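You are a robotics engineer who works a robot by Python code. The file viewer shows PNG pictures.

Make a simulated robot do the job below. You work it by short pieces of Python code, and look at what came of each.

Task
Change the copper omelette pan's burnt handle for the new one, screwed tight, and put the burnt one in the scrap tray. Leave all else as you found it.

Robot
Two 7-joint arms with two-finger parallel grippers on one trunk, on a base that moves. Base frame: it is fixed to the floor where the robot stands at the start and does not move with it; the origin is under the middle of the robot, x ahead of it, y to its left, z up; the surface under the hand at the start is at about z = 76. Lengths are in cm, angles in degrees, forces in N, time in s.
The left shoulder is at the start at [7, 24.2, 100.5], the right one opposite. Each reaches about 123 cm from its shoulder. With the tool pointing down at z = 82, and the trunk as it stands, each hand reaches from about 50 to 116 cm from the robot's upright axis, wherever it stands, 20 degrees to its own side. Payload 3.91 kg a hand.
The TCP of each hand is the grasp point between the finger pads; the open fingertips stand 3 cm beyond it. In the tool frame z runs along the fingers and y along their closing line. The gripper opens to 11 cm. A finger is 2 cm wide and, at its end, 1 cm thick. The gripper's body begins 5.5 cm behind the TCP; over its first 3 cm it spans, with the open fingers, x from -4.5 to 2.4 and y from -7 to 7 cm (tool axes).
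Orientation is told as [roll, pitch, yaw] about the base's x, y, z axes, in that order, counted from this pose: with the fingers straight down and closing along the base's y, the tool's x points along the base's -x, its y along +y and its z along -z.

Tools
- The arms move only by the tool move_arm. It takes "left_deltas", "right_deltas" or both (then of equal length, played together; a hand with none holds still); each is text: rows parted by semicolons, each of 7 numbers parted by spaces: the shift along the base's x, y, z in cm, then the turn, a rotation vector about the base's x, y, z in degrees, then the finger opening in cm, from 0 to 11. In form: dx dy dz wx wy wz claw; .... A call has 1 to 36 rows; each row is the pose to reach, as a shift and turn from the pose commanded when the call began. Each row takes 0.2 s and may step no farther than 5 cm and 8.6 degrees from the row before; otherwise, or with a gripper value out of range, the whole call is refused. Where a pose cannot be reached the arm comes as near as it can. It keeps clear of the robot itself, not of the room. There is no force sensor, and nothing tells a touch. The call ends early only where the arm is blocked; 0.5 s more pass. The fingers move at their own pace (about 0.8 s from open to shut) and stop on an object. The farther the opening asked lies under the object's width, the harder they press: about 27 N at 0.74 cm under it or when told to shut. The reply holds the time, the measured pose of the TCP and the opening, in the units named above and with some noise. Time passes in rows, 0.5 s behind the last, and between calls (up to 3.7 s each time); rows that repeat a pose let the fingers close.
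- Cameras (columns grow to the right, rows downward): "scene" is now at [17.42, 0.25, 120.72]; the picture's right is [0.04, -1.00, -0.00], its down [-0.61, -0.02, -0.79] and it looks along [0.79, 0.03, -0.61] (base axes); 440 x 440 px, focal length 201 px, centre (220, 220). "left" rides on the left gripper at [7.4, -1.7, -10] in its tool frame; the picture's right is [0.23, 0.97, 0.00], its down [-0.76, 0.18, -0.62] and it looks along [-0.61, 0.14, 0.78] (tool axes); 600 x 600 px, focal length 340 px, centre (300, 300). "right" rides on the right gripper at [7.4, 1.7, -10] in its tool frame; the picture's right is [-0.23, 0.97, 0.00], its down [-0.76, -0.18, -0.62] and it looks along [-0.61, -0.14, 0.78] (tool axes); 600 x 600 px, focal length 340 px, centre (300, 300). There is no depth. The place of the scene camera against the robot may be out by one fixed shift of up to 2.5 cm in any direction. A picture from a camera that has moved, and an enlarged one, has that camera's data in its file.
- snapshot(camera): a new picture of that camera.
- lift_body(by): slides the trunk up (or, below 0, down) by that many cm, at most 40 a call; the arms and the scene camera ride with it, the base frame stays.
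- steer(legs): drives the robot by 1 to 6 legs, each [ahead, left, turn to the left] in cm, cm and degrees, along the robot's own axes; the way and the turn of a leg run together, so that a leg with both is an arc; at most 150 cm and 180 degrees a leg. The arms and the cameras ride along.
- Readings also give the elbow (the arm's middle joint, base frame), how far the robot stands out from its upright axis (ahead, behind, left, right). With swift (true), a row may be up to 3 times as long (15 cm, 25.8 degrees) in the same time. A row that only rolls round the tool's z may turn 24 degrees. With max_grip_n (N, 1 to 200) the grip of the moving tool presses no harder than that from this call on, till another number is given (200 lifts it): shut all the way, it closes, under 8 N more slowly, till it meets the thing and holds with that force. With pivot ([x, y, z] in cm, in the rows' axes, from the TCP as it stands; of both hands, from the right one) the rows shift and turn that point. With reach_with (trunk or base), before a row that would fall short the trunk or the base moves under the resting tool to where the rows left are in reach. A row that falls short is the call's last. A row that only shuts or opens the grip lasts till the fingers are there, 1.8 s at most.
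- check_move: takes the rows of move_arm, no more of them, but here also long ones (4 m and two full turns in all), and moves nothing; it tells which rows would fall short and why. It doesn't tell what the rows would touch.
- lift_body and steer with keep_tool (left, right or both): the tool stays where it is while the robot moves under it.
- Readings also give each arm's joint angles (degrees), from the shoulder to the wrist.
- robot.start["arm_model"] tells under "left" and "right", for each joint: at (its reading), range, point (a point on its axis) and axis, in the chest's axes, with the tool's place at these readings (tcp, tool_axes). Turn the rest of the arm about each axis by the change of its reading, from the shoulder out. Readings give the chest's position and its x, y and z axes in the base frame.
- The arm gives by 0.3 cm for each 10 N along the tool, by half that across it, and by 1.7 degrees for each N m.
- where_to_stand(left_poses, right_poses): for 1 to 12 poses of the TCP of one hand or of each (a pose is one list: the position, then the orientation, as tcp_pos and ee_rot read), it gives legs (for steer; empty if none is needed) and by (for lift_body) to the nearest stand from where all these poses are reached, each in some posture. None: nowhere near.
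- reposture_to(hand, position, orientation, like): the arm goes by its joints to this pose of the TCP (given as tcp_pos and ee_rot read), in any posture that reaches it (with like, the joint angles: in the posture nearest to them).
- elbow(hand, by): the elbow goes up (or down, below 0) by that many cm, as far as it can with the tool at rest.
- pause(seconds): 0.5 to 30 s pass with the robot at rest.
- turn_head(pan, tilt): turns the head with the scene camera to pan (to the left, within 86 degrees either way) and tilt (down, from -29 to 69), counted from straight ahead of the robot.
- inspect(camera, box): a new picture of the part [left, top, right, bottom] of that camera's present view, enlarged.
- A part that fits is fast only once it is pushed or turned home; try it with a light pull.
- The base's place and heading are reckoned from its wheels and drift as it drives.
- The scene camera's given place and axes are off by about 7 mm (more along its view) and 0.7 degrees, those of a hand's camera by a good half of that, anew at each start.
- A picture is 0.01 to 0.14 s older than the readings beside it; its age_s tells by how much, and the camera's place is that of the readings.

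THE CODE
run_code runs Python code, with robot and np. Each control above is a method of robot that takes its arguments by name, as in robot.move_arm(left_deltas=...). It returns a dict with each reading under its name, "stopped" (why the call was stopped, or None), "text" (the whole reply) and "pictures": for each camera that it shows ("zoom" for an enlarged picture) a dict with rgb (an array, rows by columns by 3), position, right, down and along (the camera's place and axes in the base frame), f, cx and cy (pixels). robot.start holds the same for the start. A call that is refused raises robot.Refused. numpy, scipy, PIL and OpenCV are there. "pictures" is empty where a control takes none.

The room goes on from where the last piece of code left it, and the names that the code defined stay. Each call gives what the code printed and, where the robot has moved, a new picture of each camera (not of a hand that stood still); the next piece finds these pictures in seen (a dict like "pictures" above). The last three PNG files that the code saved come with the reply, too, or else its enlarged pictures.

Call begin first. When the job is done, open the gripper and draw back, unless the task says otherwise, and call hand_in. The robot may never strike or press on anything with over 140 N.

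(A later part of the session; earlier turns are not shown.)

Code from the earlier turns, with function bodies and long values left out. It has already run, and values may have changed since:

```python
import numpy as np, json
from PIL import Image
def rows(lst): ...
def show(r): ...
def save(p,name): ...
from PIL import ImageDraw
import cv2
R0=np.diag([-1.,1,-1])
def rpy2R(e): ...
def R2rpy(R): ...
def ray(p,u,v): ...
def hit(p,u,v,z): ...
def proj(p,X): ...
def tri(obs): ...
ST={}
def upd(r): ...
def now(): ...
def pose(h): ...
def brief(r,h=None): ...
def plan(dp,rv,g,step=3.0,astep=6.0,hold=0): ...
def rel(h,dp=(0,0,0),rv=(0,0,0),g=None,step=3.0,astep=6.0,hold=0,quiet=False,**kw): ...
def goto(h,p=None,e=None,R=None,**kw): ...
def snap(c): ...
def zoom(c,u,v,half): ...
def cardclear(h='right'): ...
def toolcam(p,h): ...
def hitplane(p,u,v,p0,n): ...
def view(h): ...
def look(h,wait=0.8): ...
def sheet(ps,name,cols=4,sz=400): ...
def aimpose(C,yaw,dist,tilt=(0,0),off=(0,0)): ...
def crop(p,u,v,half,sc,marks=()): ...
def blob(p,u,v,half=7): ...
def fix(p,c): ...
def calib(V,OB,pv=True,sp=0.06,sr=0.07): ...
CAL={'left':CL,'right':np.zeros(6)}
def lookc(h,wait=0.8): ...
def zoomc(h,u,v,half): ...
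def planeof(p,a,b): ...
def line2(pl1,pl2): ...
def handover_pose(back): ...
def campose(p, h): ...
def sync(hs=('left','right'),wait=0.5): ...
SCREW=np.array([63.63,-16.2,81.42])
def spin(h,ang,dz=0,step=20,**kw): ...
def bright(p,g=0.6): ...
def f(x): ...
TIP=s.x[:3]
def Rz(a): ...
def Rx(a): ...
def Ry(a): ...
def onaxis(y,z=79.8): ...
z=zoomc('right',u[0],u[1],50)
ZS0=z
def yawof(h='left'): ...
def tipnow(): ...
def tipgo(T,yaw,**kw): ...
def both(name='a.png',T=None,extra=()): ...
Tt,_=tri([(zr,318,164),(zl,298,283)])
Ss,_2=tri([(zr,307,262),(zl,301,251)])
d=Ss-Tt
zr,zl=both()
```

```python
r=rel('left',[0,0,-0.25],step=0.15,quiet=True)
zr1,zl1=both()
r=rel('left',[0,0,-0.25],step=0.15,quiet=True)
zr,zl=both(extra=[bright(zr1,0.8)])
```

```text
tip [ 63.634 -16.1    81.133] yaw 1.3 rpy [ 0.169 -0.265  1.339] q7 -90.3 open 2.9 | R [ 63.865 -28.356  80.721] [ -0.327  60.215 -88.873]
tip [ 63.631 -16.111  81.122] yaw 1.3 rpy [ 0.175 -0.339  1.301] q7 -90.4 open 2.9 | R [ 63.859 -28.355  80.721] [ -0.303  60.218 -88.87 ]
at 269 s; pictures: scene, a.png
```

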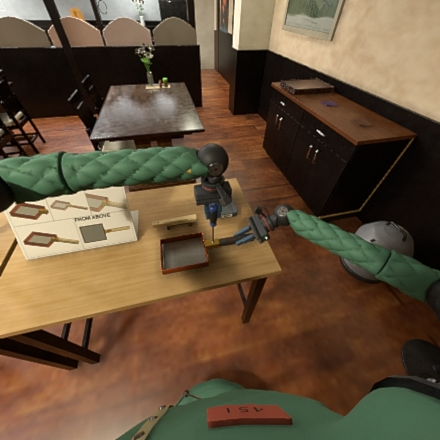

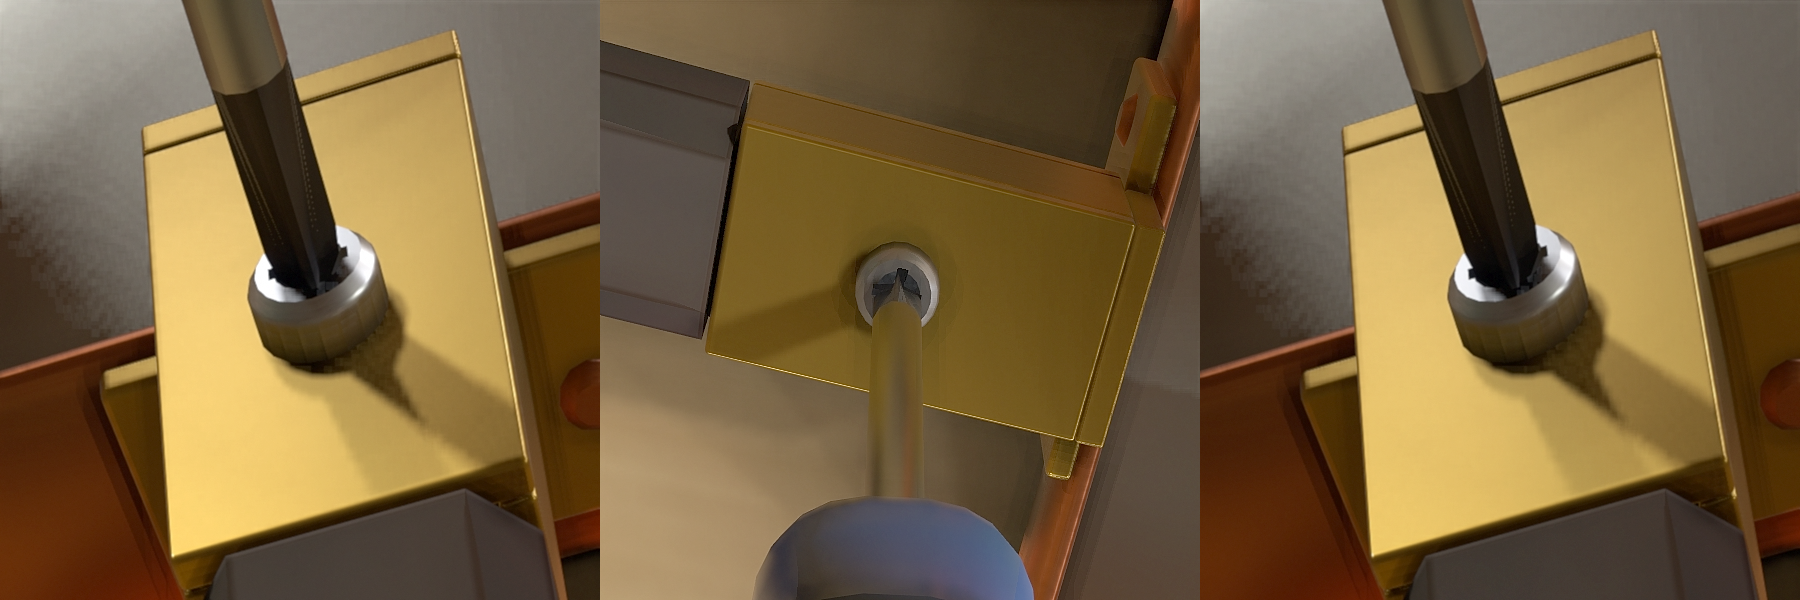

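```python
def turn(ang,dz=0,astep=8,dxy=(0,0)):
    p,R=pose('left')
    piv=R@np.array([TIP[0],TIP[1],0])
    return rel('left',[dxy[0],dxy[1],dz],[0,0,ang],astep=astep,quiet=True,pivot=[float(x) for x in piv])
r=rel('left',[0,0,0.12],quiet=True)
r=turn(40,astep=4)
zr,zl=both()
```

```text
tip [ 63.537 -16.225  81.247] yaw 41.2 rpy [-0.16  -0.219 41.164] q7 -51.2 open 2.9 | R [ 63.868 -28.349  80.719] [ -0.298  60.201 -88.849]
at 273 s; pictures: scene, left, a.png
```

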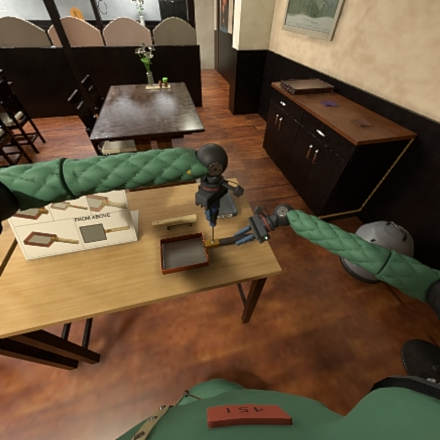

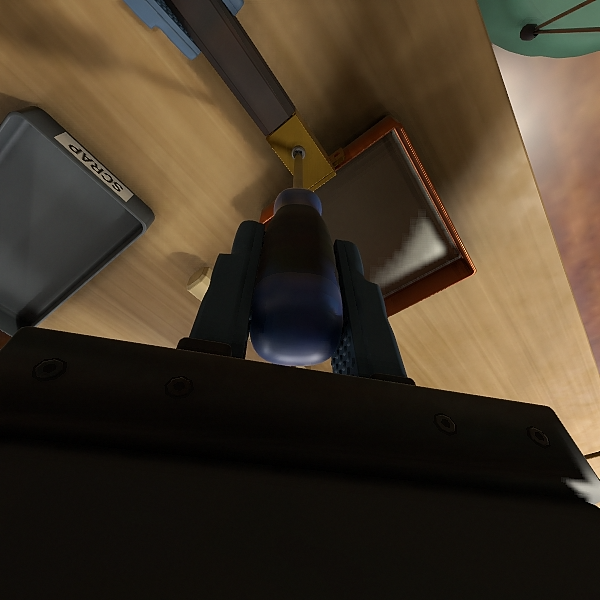

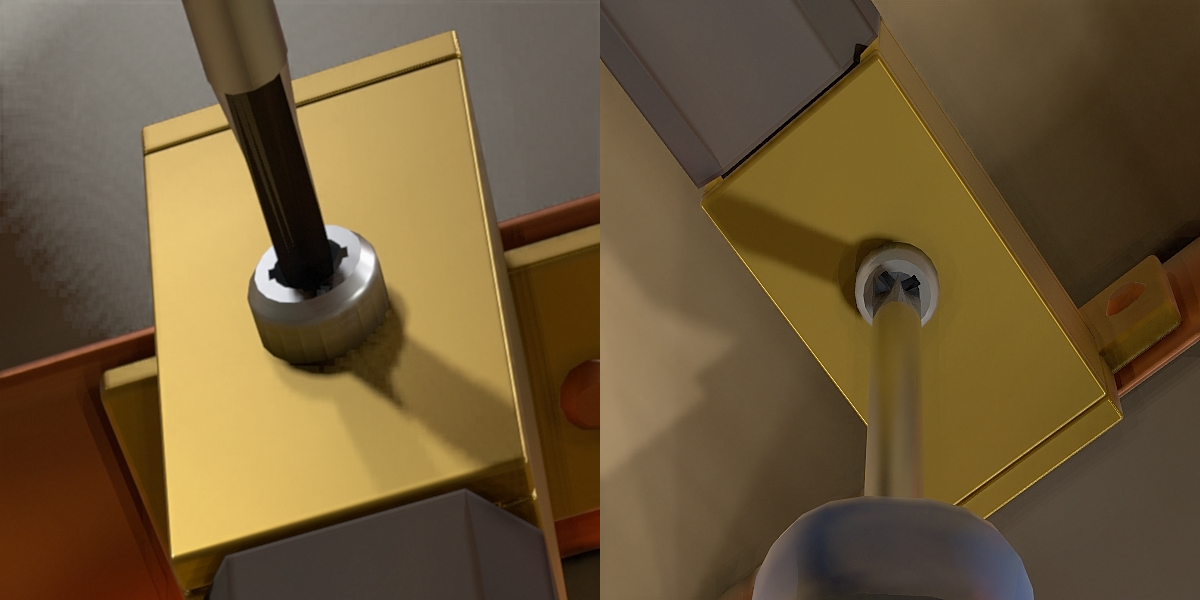

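```python
ims=[]
for a in(25,25,20,25):
    r=turn(a,astep=4)
    s=sync();u=proj(s['right'],SCREW+[0,0,0.2]);z=zoomc('right',u[0],u[1],50)
    ims.append(bright(z,0.8)[130:430,160:460]);print(tipnow(),yawof(),ST['left_opening'],ST['left_joint angles'][6])
sheet(ims,'a.png',4,450)
```

```text
[ 63.688 -16.258  81.273] 66.30066503706495 2.9 -26.3
[ 63.539 -16.359  81.023] 90.91215750314117 2.9 -2.1
[ 63.804 -16.215  81.201] 111.51582742458491 2.9 18.2
[ 63.623 -16.244  81.084] 136.40107270454288 2.9 42.9
at 282 s; pictures: scene, left, a.png
```

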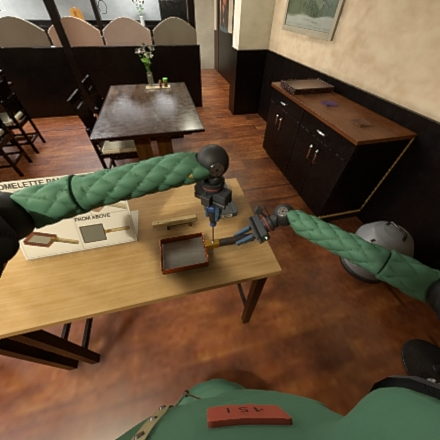

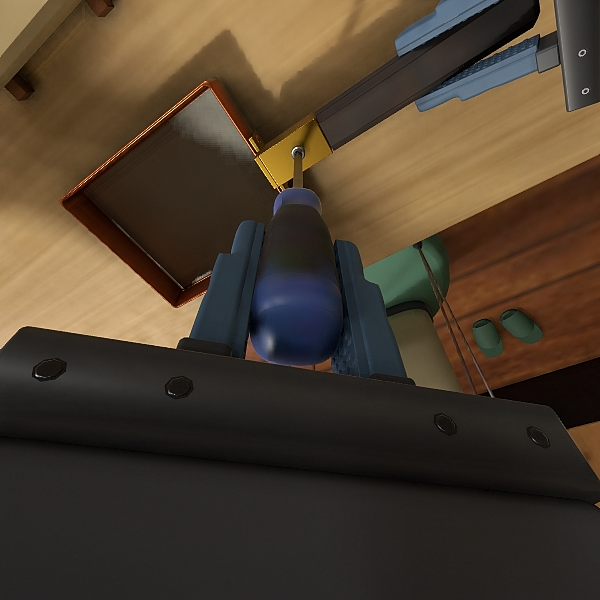

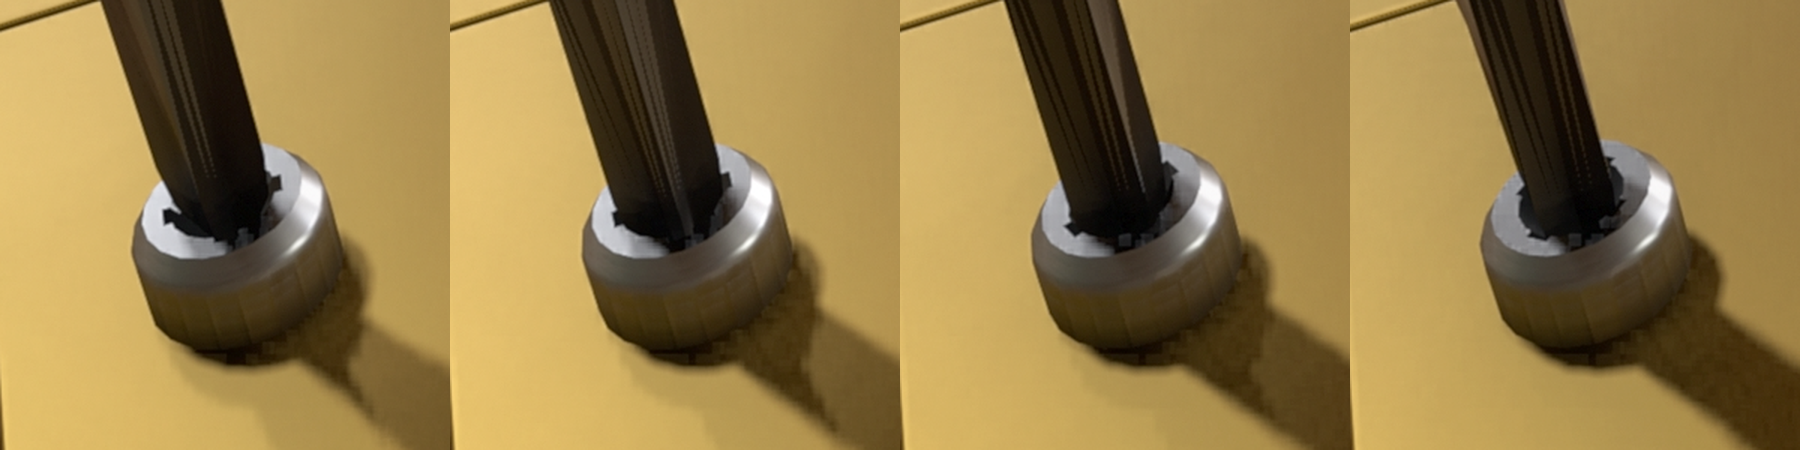

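```python
r=turn(120,astep=6)
zr,zl=both(extra=[bright(ZS0,0.8)])
```

```text
tip [ 63.651 -16.167  81.132] yaw -103.5 rpy [   0.378    0.276 -103.538] q7 161.2 open 2.9 | R [ 63.866 -28.348  80.72 ] [ -0.291  60.208 -88.814]
at 287 s; pictures: scene, left, a.png
```

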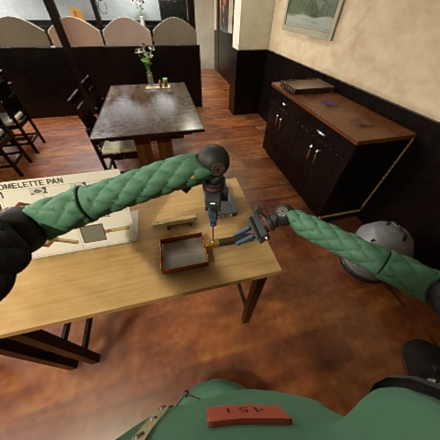

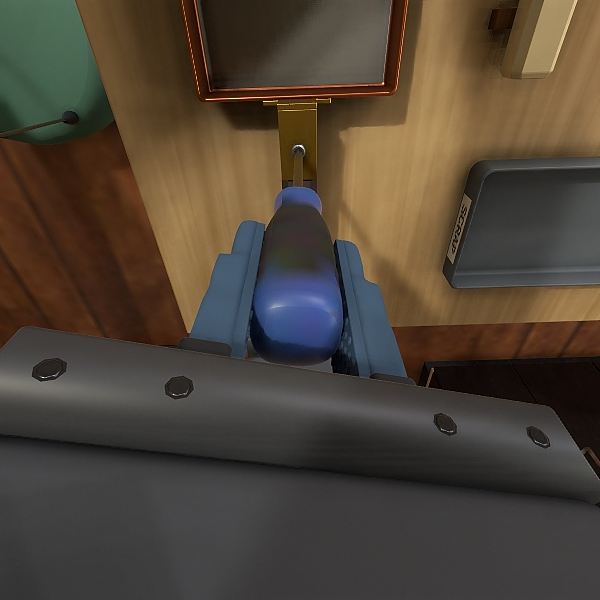

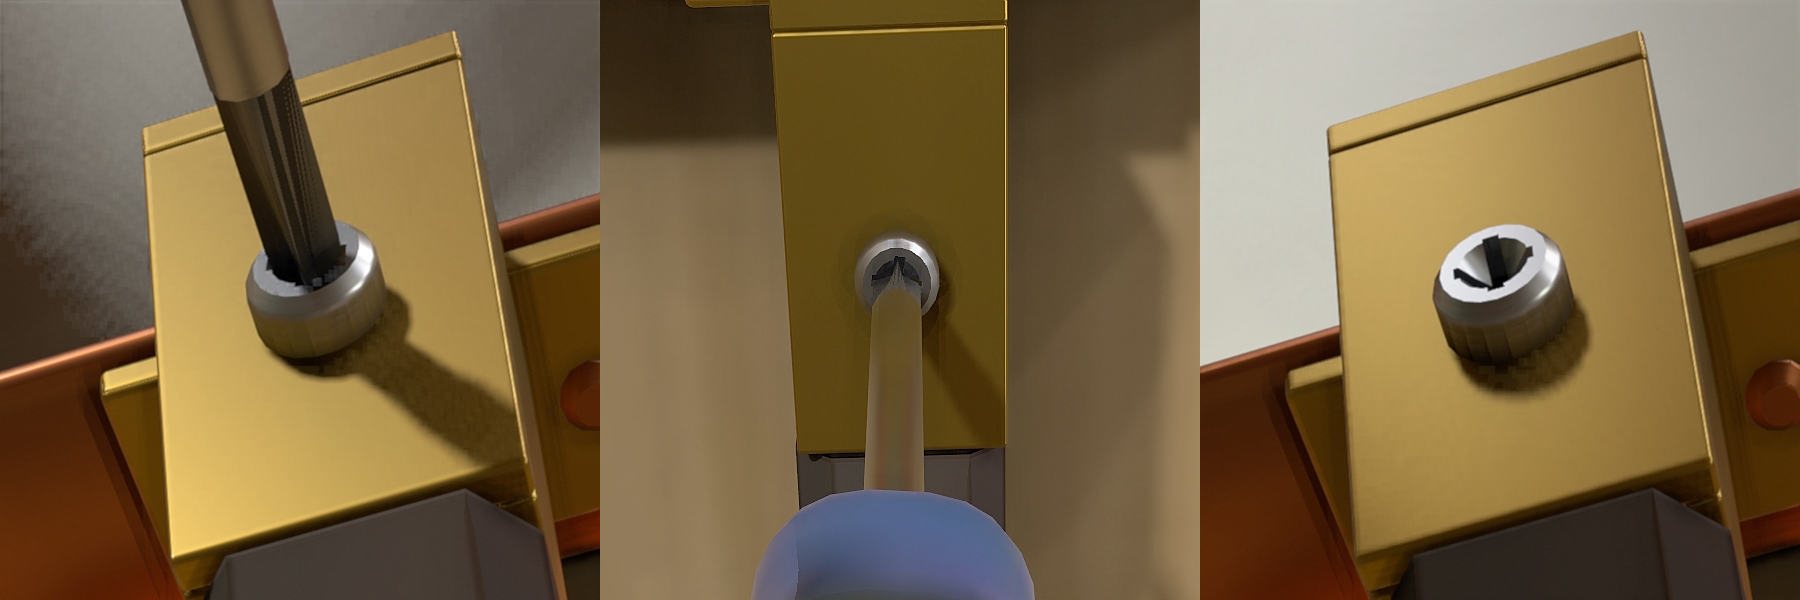

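```python
r=rel('left',[0,0,1.1],step=0.4,quiet=True)
zr1,zl1=both()
p1=pose('left')
r=turn(-285,astep=8.4)
zr,zl=both(extra=[bright(zr1,0.8)])
save(zl1,'b.png')
```

```text
tip [ 63.35  -16.164  81.713] yaw -103.7 rpy [  -0.271    0.189 -103.67 ] q7 161.3 open 2.9 | R [ 63.873 -28.351  80.729] [ -0.307  60.198 -88.816]
tip [ 63.579 -16.025  81.814] yaw -28.2 rpy [  0.12    0.191 -28.166] q7 -119.5 open 2.9 | R [ 63.875 -28.345  80.722] [ -0.311  60.225 -88.84 ]
at 296 s; pictures: scene, left, a.png, b.png
```

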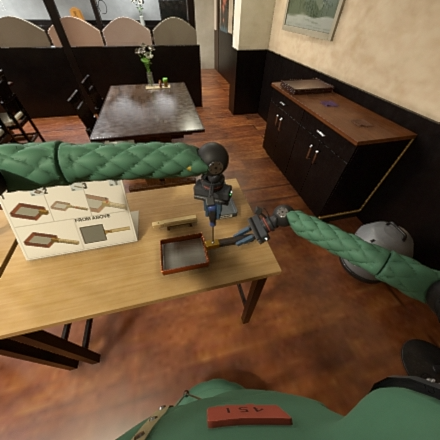

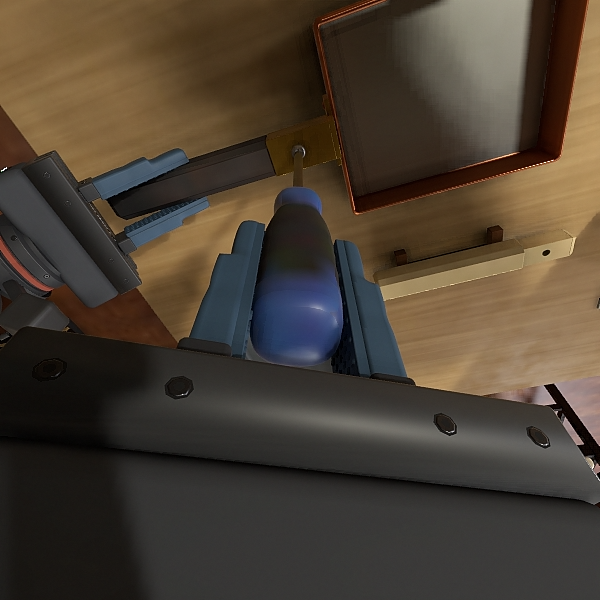

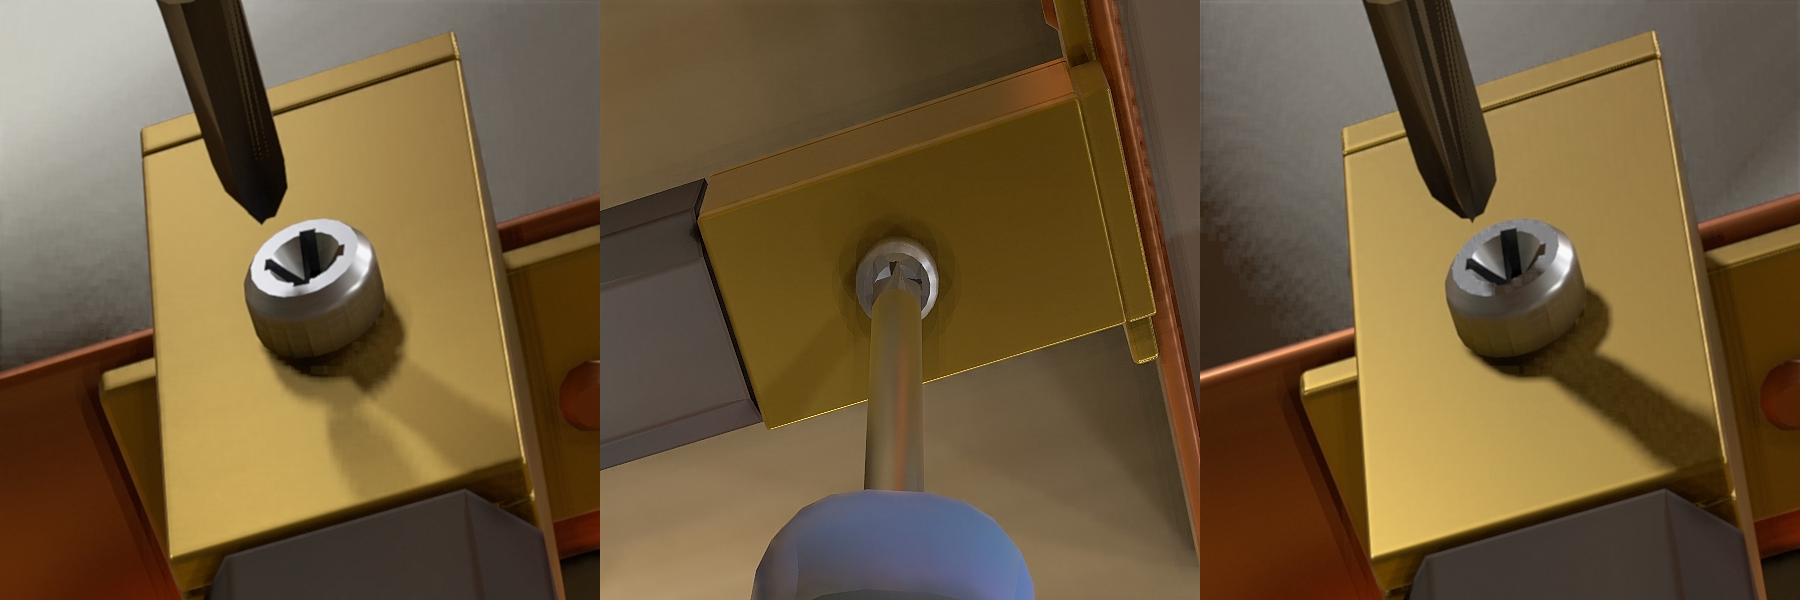

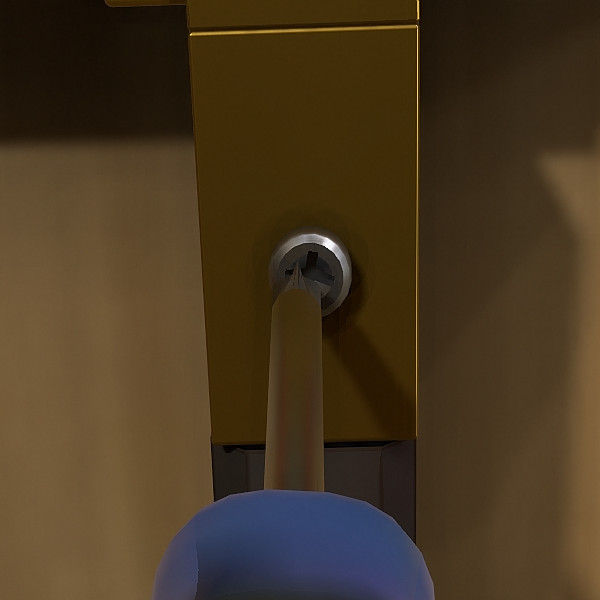

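```python
TIP=np.array([0.36,0.0,17.6]);TIPPX=np.array([297.,271.])
def find_screw_L(zl):
    a=cv2.GaussianBlur(zl['rgb'].astype(np.float32),(0,0),1.0)
    m=np.clip(((a[...,2]+2)/(a[...,0]+4)-0.3)/0.3,0,1)-0.5
    yy,xx=np.mgrid[:600,:600]
    m[(abs(xx-TIPPX[0])<32)&(yy>TIPPX[1]+5)]=0
    ky,kx=np.mgrid[-60:61,-60:61];rr=np.hypot(kx/41.5,ky/45.)
    K=np.where(rr<0.75,0,np.where(rr<1,1,np.where(rr<1.22,-1,0))).astype(np.float32)
    c=cv2.filter2D(m.astype(np.float32),-1,K)
    c[np.hypot(xx-300,yy-260)>90]=-1e9
    v,u=np.unravel_index(c.argmax(),c.shape);return np.array([u+.5,v+.5]),c.max()
def find_tip_R(zr,guess):
    g=cv2.GaussianBlur(zr['rgb'].astype(np.float32),(0,0),0.8).max(2)
    bg=np.percentile(g[:400,150:450],60)
    m=(g<0.55*bg).astype(np.uint8);m=cv2.morphologyEx(m,cv2.MORPH_OPEN,np.ones((5,5),np.uint8))
    n,lab=cv2.connectedComponents(m)
    d=np.array([0.27,0.963]);s=guess-d*55
    win=lab[max(0,int(s[1])-25):max(10,int(s[1])+25),int(s[0])-40:int(s[0])+40];ids=win[win>0]
    k=np.bincount(ids).argmax();yy,xx=np.nonzero(lab==k);t=xx*d[0]+yy*d[1]
    sel=t>t.max()-6;sel2=(t>t.max()-45)&(t<t.max()-30)
    nrm=np.array([d[1],-d[0]]);q=xx*nrm[0]+yy*nrm[1]
    qc=(q[sel2].max()+q[sel2].min())/2
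    return d*(t.max()+2)+nrm*qc+0.5
RISE=0.045
SR0=np.array([307-2.,262.])
def mark(img,pts):
    im=Image.fromarray(img);d=ImageDraw.Draw(im)
    for x,y in pts: d.line([x-7,y,x+7,y],fill=(255,0,0));d.line([x,y-7,x,y+7],fill=(255,0,0))
    return np.array(im)
BOXR=[209,0,309,100]
def measure():
    s=sync()
    zr=fix(robot.inspect(camera='right',box=BOXR)['pictures']['zoom'],CAL['right']);zl=zoomc('left',299,155,50)
    S0=hit(zr,*SCRPX,81.42)           # screw's top when tight, as the right camera sees it
    Sx=S0+[0,0,RISE];sR=proj(zr,Sx)
    tR=find_tip_R(zr,proj(zr,tipnow()));sL,sc=find_screw_L(zl)
    sL=sL+[0,3]
    T,e1=tri([(zr,*tR),(zl,*TIPPX)]);Sv,e2=tri([(zr,*sR),(zl,*sL)])
    img=[mark(bright(zr,0.8),[tR,sR]),mark(bright(zl,0.7),[sL,TIPPX])]
    return Sv-T,img,(np.abs(np.array(e1)-np.array(e2)).max(),sc)
SCRPX=(293,263)
r=rel('left',[0.2,-0.05,0.4],quiet=True)
d,img,q=measure();print(d,q);sheet(img,'a.png',2,600)
```

```text
[ 0.057  0.128 -0.631] (np.float64(4.6000000000000005), np.float32(1705.5687))
at 297 s; pictures: scene, left, a.png
```

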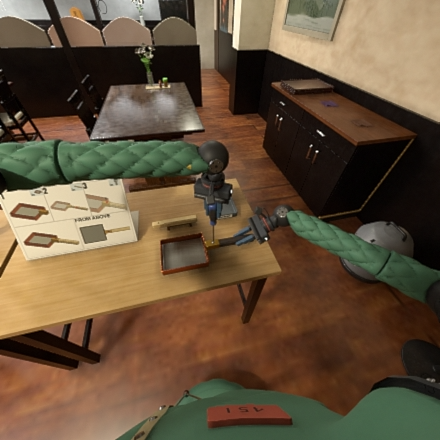

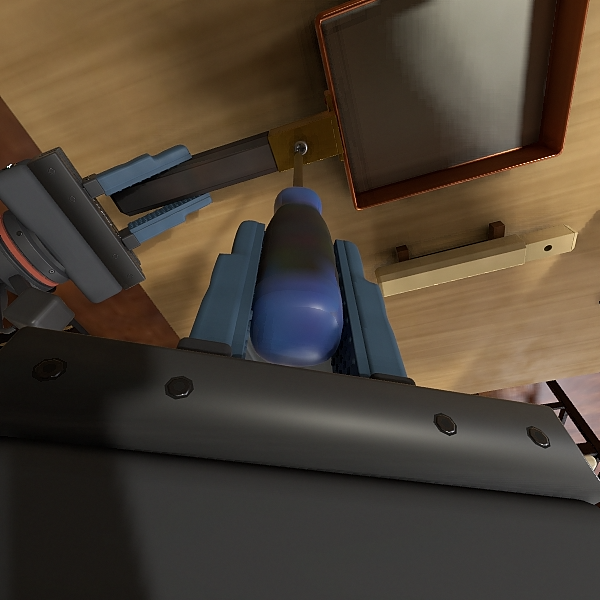

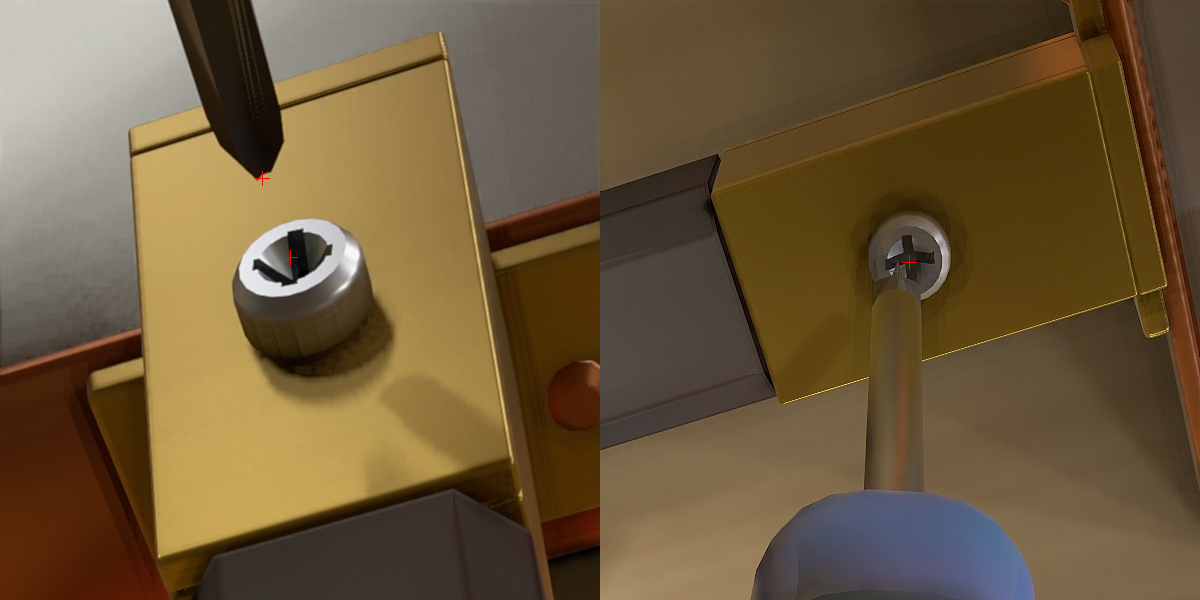

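```python
def collar(zl):
    a=zl['rgb'].astype(float);b=(a[...,2]>a[...,0]*1.25+3)
    col=b[420:,280:312].mean(1)>0.6;v=420+np.argmax(col)
    xs=np.nonzero(b[585])[0];return v,(xs.min()+xs.max())/2 if len(xs) else None
def stroke(ang=285,pre=0.35,pitch=0.1,log=None,lift=True):
    global RISE
    d,img,q=measure()
    if np.hypot(d[0],d[1])>0.22:
        rel('left',[d[0],d[1],0],quiet=True);d,img,q=measure()
    assert np.hypot(d[0],d[1])<0.35 and -1.2<d[2]<-0.2 and q[0]<18,(d,q)
    rel('left',[d[0],d[1],d[2]+0.15],step=0.3,quiet=True)
    rel('left',[0,0,-0.15-0.3-pre],step=0.2,quiet=True)
    dz=pitch*(ang-np.sign(ang)*15)/360
    r=turn(ang,dz,astep=8.0)
    s=sync();zr=fix(robot.inspect(camera='right',box=BOXR)['pictures']['zoom'],CAL['right']);zl=zoomc('left',299,155,50)
    RISE+=dz
    print('d',d,'q',np.round(q,1),'tip',tipnow(),'yaw',round(yawof(),1),'q7',ST['left_joint angles'][6],'collar',collar(zl),'open',ST['left_opening'],r['stopped'])
    if log is not None: log+= [img[0],bright(zr,0.8)]
    if lift:
        rel('left',[0,0,pre+0.3+0.65],step=0.4,quiet=True)
        turn(-ang,astep=8.4)
    return zr,zl
print(collar(zoomc('left',299,155,50)))
log=[];stroke(log=log);stroke(log=log)
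d,img,q=measure();print(d,q)
sheet(log+img,'a.png',3,600)
```

```text
(np.int64(495), np.float64(376.5))
d [ 0.03   0.125 -0.654] q [   3.9 1759. ] tip [ 63.727 -16.129  81.182] yaw -103.8 q7 160.3 collar (np.int64(491), np.float64(303.0)) open 2.9 None
d [ 0.085 -0.028 -0.586] q [   4.2 1682.4] tip [ 63.559 -16.235  81.341] yaw -103.6 q7 161.2 collar (np.int64(490), np.float64(303.5)) open 2.9 None
[-0.174  0.076 -0.79 ] (np.float64(2.3), np.float32(2002.5299))
at 335 s; pictures: scene, a.png
```

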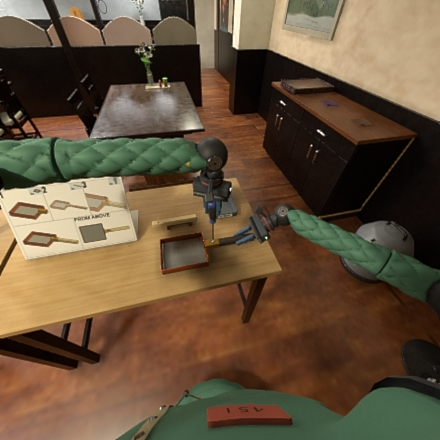

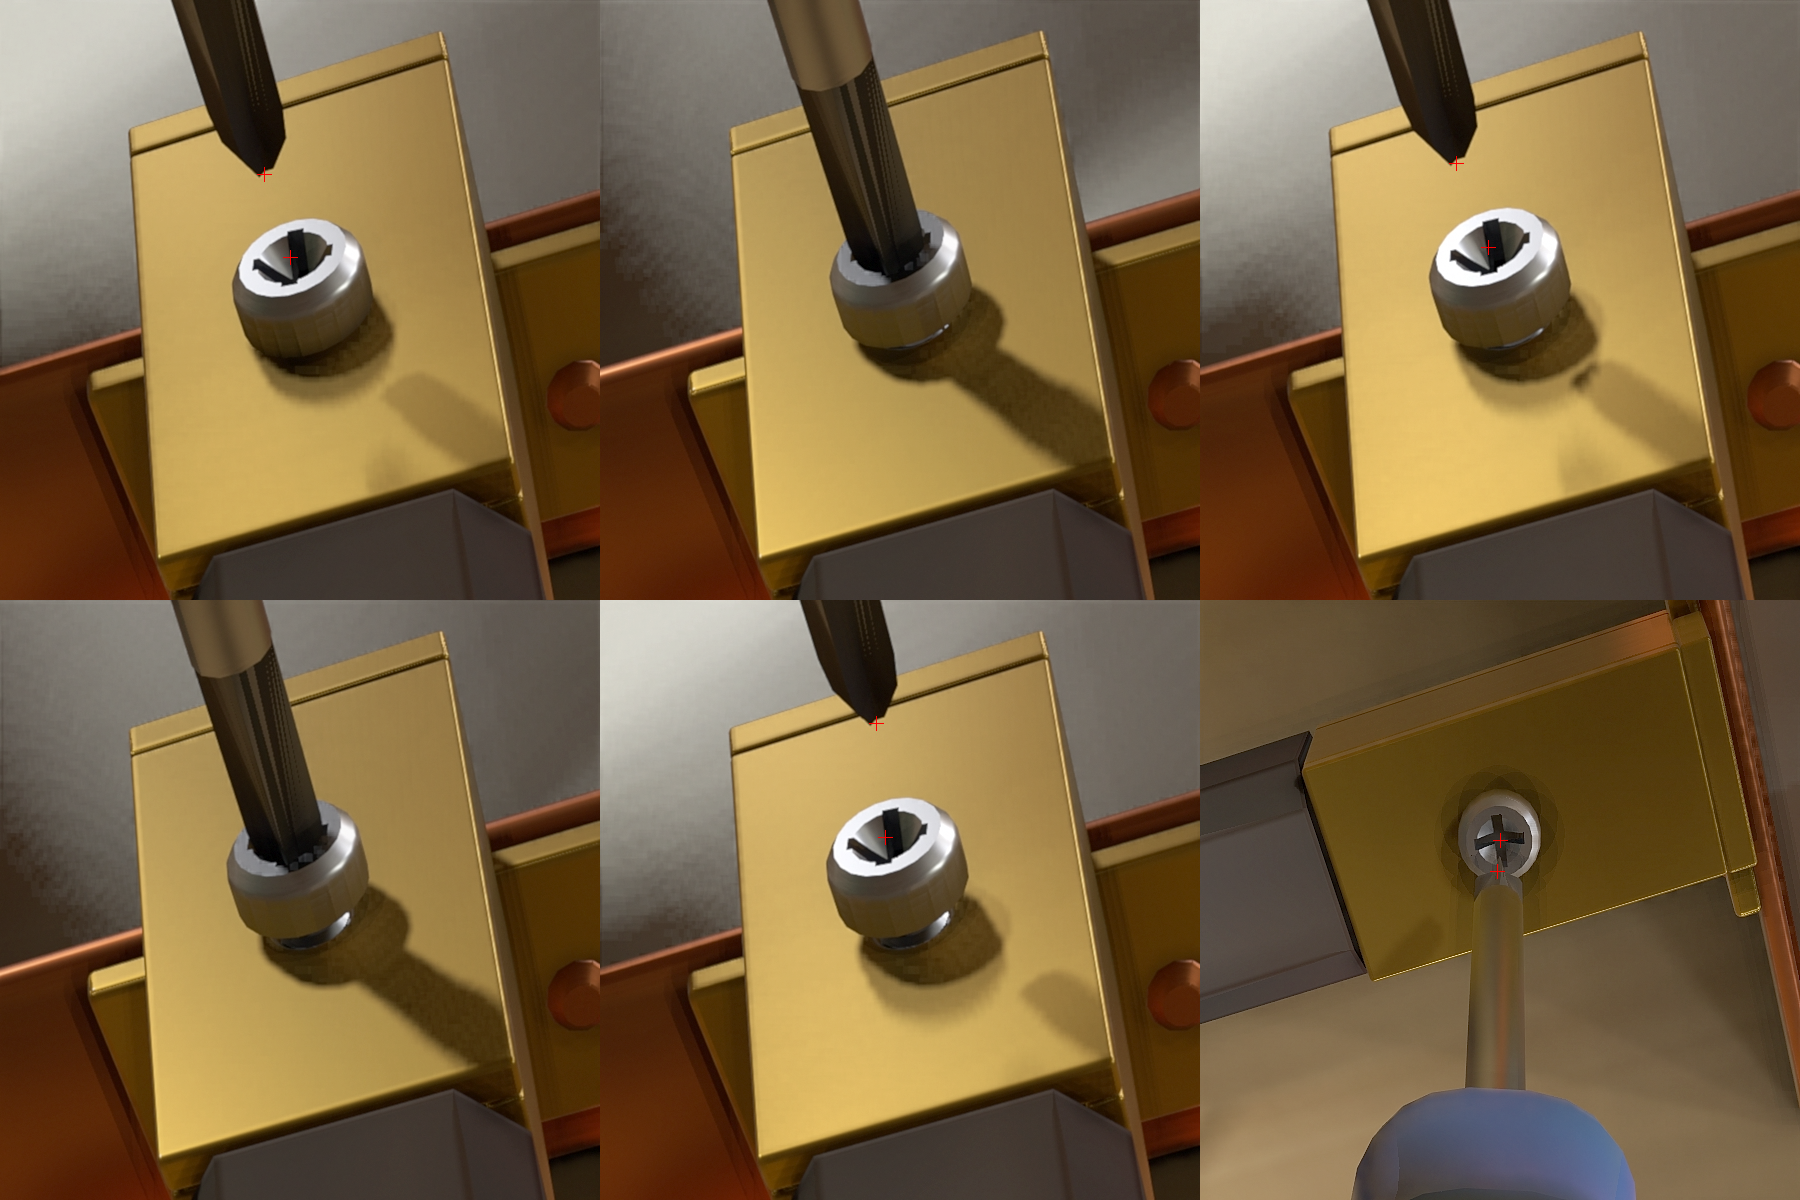

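```python
log=[];stroke(log=log,pre=0.28);stroke(log=log,pre=0.28)
d,img,q=measure();print(d,q,RISE)
sheet(log[1:]+img,'a.png',5,400)
```

```text
d [-0.163  0.073 -0.792] q [   2.4 2031.4] tip [ 63.539 -16.27   81.512] yaw -103.7 q7 160.7 collar (np.int64(489), np.float64(303.5)) open 2.9 None
d [-0.047 -0.023 -0.651] q [   2.2 1752. ] tip [ 63.566 -16.229  81.491] yaw -103.6 q7 161.3 collar (np.int64(487), np.float64(306.0)) open 2.9 None
[ 0.018  0.214 -0.661] (np.float64(1.0), np.float32(1782.5438)) 0.34500000000000003
at 374 s; pictures: scene, a.png
```

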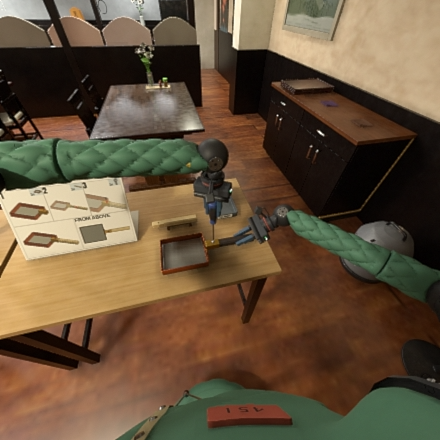

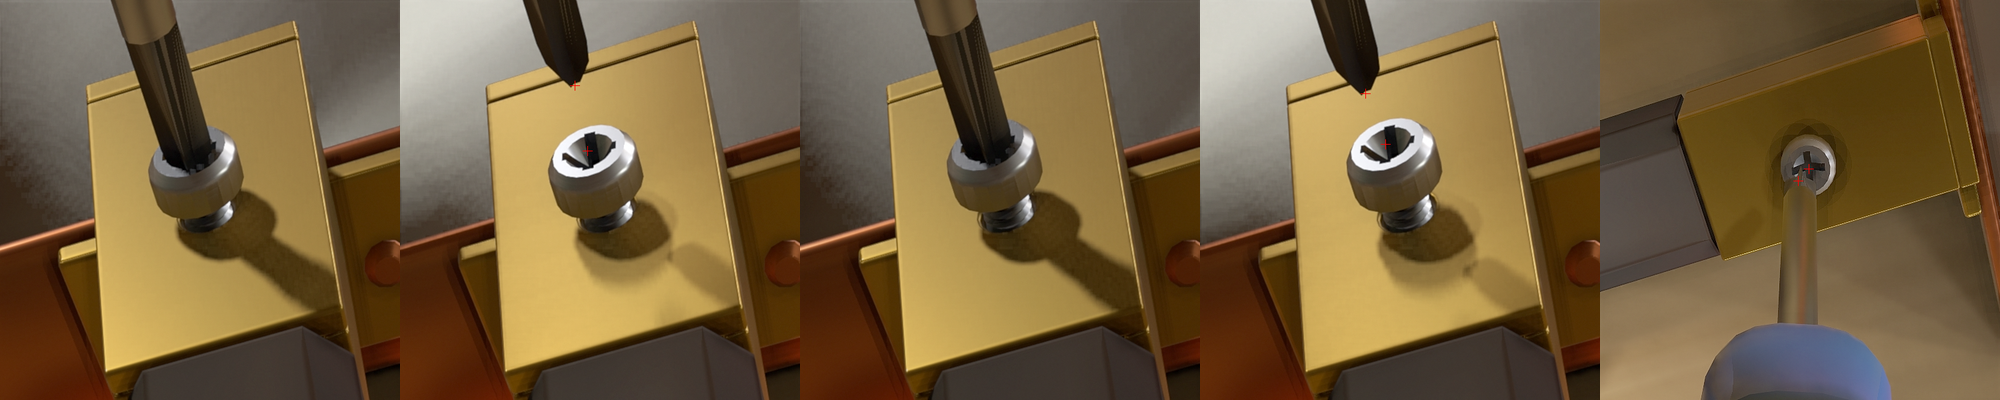

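```python
TIPPX=np.array([298.,266.]);TIP=np.array([0.42,0.0,17.6])
def zR(): 
    sync(['right']);return fix(robot.inspect(camera='right',box=BOXR)['pictures']['zoom'],CAL['right'])
def topcentre(zr):
    # bright flat top of the head
    a=zr['rgb'].astype(float);m=((a[...,2]>0.85*a[...,0])&(a.min(2)>185)).astype(np.uint8)
    e=proj(zr,hit(zr,*SCRPX,81.42)+[0,0,RISE]);yy,xx=np.mgrid[:600,:600]
    m[np.hypot((xx-e[0])/75,(yy-e[1])/65)>1]=0
    n,lab,st,c=cv2.connectedComponentsWithStats(m)
    if n<2: return None,e
    k=1+st[1:,4].argmax();x,y,w,h,ar=st[k];return np.array([x+w/2,y+h/2,w,h]),e
def cycle(log,pre=0.28):
    stroke(log=log,pre=pre,lift=False)
    rel('left',[0,0,pre+0.3+0.65],step=0.3,quiet=True)
    z=zR();c,e=topcentre(z);log.append(mark(bright(z,0.8),[e]));print('top',c,'exp',e,'rise',RISE)
    ok=c is not None and np.hypot(*(c[:2]-e))<6 and c[2]>85
    if ok: turn(-285,astep=8.4)
    return ok
print(topcentre(zR()))
log=[]
for i in range(3):
    if not cycle(log): break
sheet(log,'a.png',3,500)
```

```text
(array([288., 217., 122.,  78.]), array([278.765, 216.584]))
d [ 0.043  0.17  -0.63 ] q [   1.3 1756.7] tip [ 63.627 -16.057  81.604] yaw -103.7 q7 160.6 collar (np.int64(486), np.float64(306.0)) open 2.9 None
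top [334.  210.5  18.   37. ] exp [275.657 206.279] rise 0.42000000000000004
at 387 s; pictures: scene, left, a.png
```

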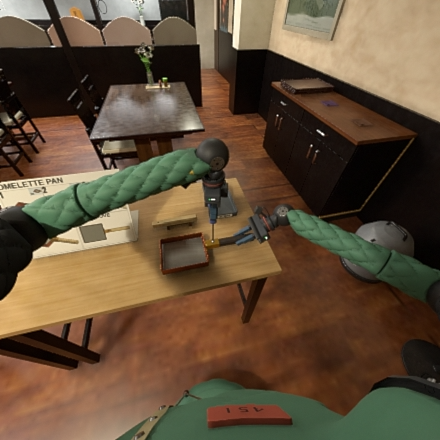

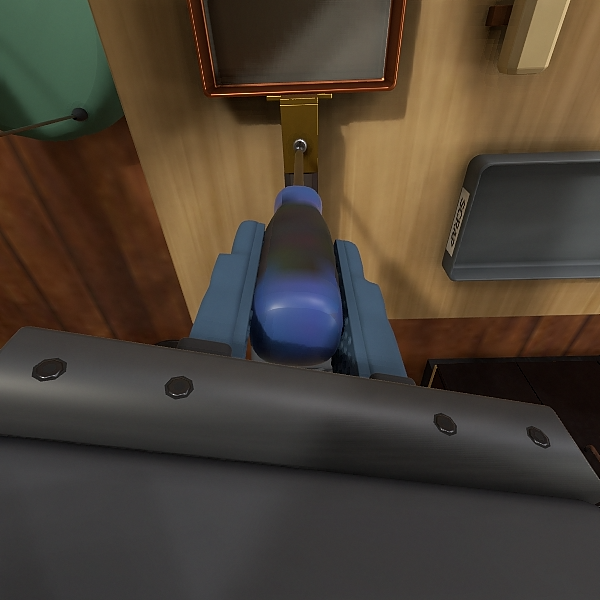

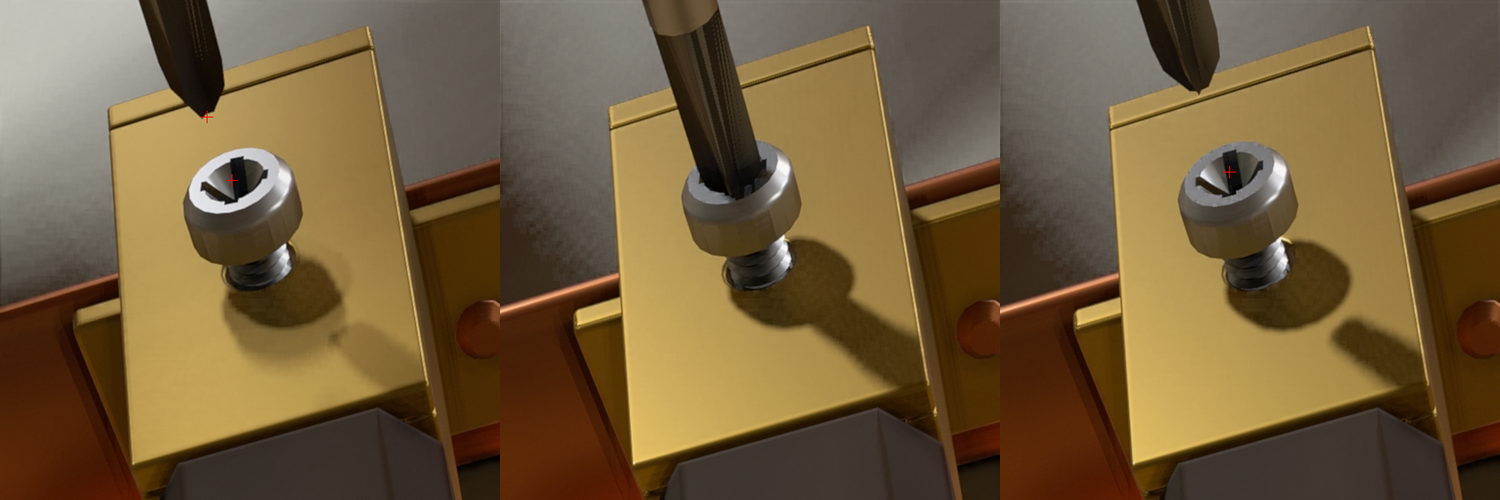

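```python
z=zR();e0=proj(z,hit(z,*SCRPX,81.42)+[0,0,RISE])
TPL=z['rgb'][int(e0[1])-40:int(e0[1])+90,int(e0[0])-65:int(e0[0])+85].copy();TOFF=np.array([e0[0]-(int(e0[0])-65),e0[1]-(int(e0[1])-40)])
def headpos(z):
    m=cv2.matchTemplate(z['rgb'],TPL,cv2.TM_CCOEFF_NORMED);v,u=np.unravel_index(m.argmax(),m.shape)
    return np.array([u,v])+TOFF,m.max()
def cycle(log,pre=0.28):
    stroke(log=log,pre=pre,lift=False)
    rel('left',[0,0,pre+0.3+0.55],step=0.3,quiet=True)
    z=zR();c,sc=headpos(z);e=proj(z,hit(z,*SCRPX,81.42)+[0,0,RISE]);log.append(mark(bright(z,0.8),[e]));print('top',c,sc,'exp',e,'rise',RISE)
    ok=np.hypot(*(c-e))<5.5 and sc>0.6
    if ok: turn(-285,astep=8.4)
    return ok
turn(-285,astep=8.4)
log=[]
for i in range(3):
    if not cycle(log): break
sheet(log,'a.png',3,500)
```

```text
d [-0.126 -0.014 -0.674] q [   0.8 1892.1] tip [ 63.654 -16.319  81.561] yaw -103.5 q7 160.6 collar (np.int64(486), np.float64(306.5)) open 2.9 None
top [276.684 206.27 ] 0.9565818 exp [272.606 195.867] rise 0.49500000000000005
at 407 s; pictures: scene, a.png
```

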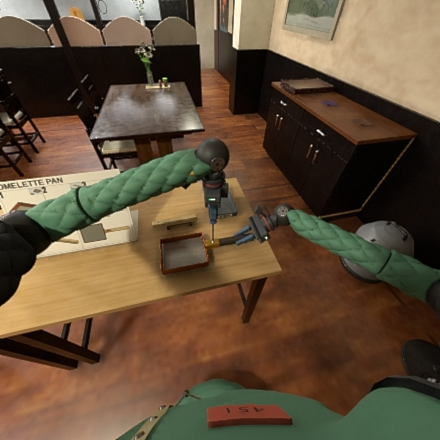

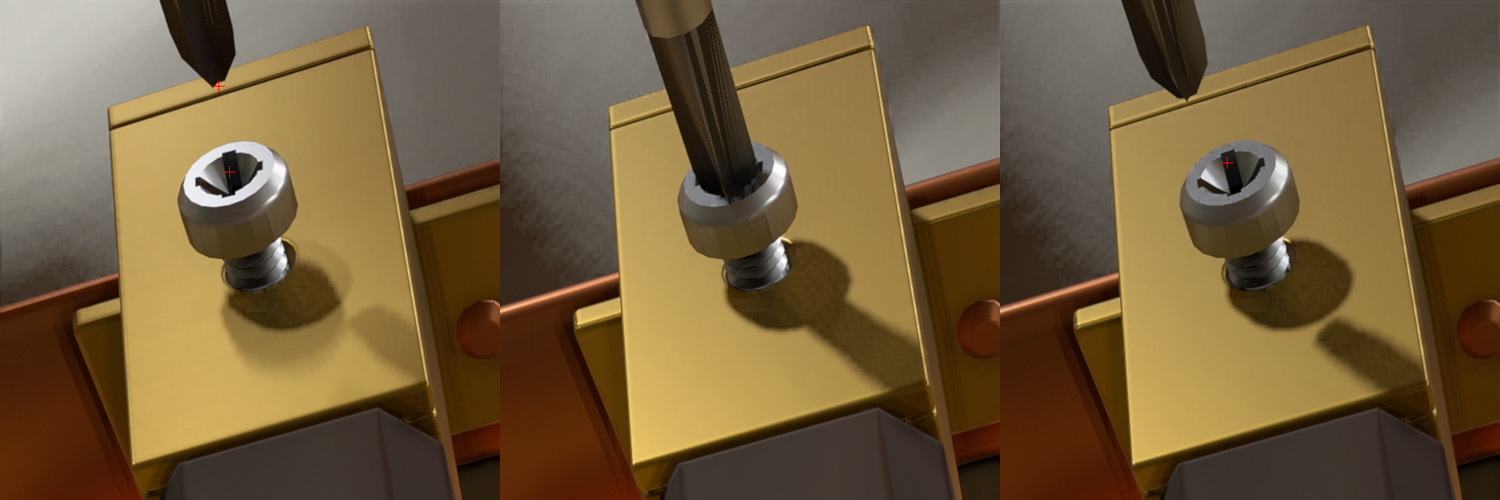

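```python
RISE=0.42
turn(-285,astep=8.4)
log=[]
stroke(ang=240,log=log,pre=0.25,pitch=0,lift=False)
rel('left',[0,0,1.2],step=0.3,quiet=True)
z=zR();print(headpos(z));log.append(bright(z,0.8))
sheet(log,'a.png',3,600)
```

```text
d [ 0.086  0.031 -0.604] q [   0.3 1697.5] tip [ 63.623 -16.154  81.604] yaw -148.4 q7 117.7 collar (np.int64(487), np.float64(293.5)) open 2.9 None
(array([275.684, 206.27 ]), np.float32(0.81019455))
at 425 s; pictures: scene, left, a.png
```

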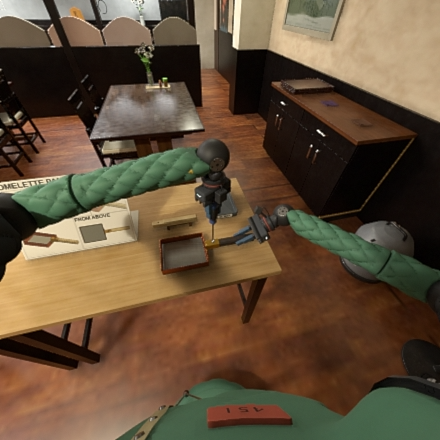

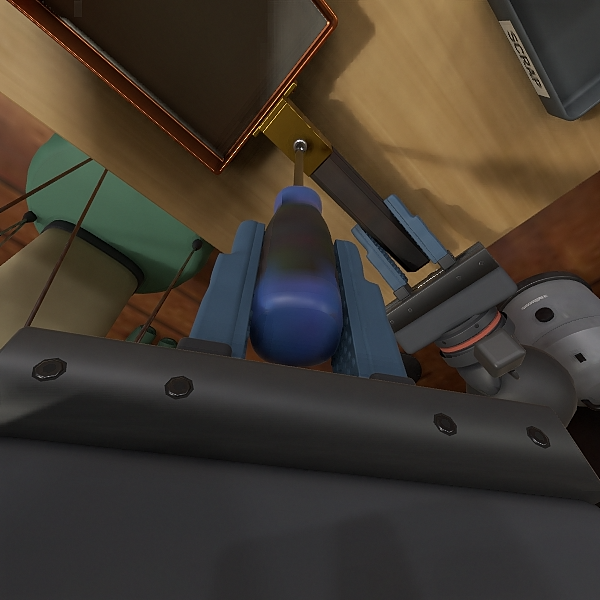

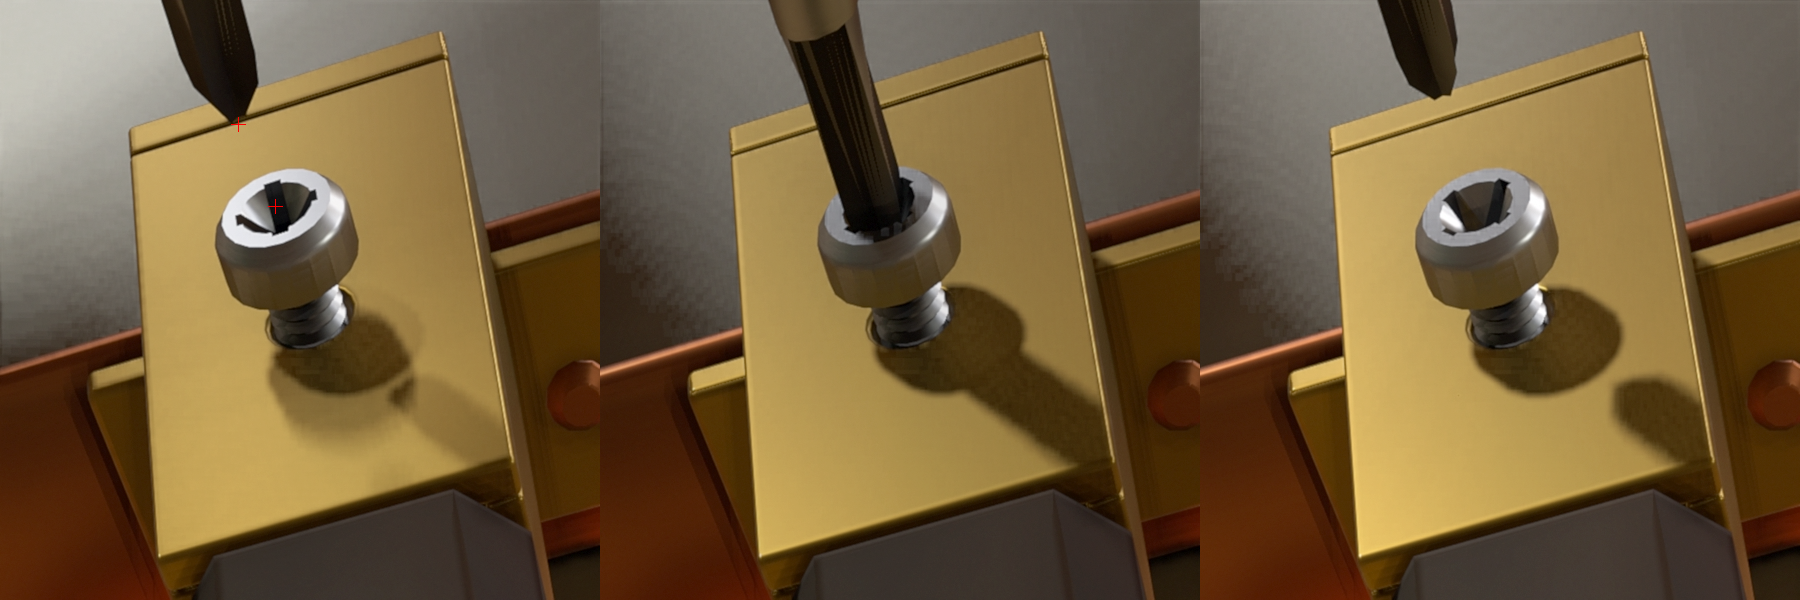

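```python
r=rel('left',[0,0,3],step=1,quiet=True)
r=rel('left',[0,6,17],quiet=True)
r=rel('left',rv=[0,0,-211.6],astep=20,quiet=True)
r=rel('right',g=6,hold=3,quiet=True)
r=rel('right',[0,-2,10],step=1.5,quiet=True)
save(snap('right'),'a.png')
r=goto('right',[62,-32,112],quiet=True)
r=rel('right',rv=[-60,0,0],quiet=True)
r=rel('right',rv=[0,0,178.5],astep=20)
r=goto('left',[62,-5,119],[-38.4,1.5,-1.6])
```

```text
right [62.14, -32.05, 112.07] [-1.1, -0.1, 89.5] open 6.02 q [70.8, 59.0, -66.3, 125.5, 84.6, -100.7, -25.7] elb [35.85, -74.1, 121.75]
  t 440.7 {'stopped': None, "right joints allow a turn about the tool's z of": [200.0, -140.0]}
left [62.01, -4.97, 118.99] [-38.4, 1.1, -1.8] open 2.9 q [71.1, 41.4, -63.3, 122.5, -84.7, 72.1, -104.6] elb [47.32, 52.25, 118.28]
  t 442.6 {'stopped': None, "left joints allow a turn about the tool's z of": [60.0, -280.0]}
at 443 s; pictures: scene, right, left, a.png
```

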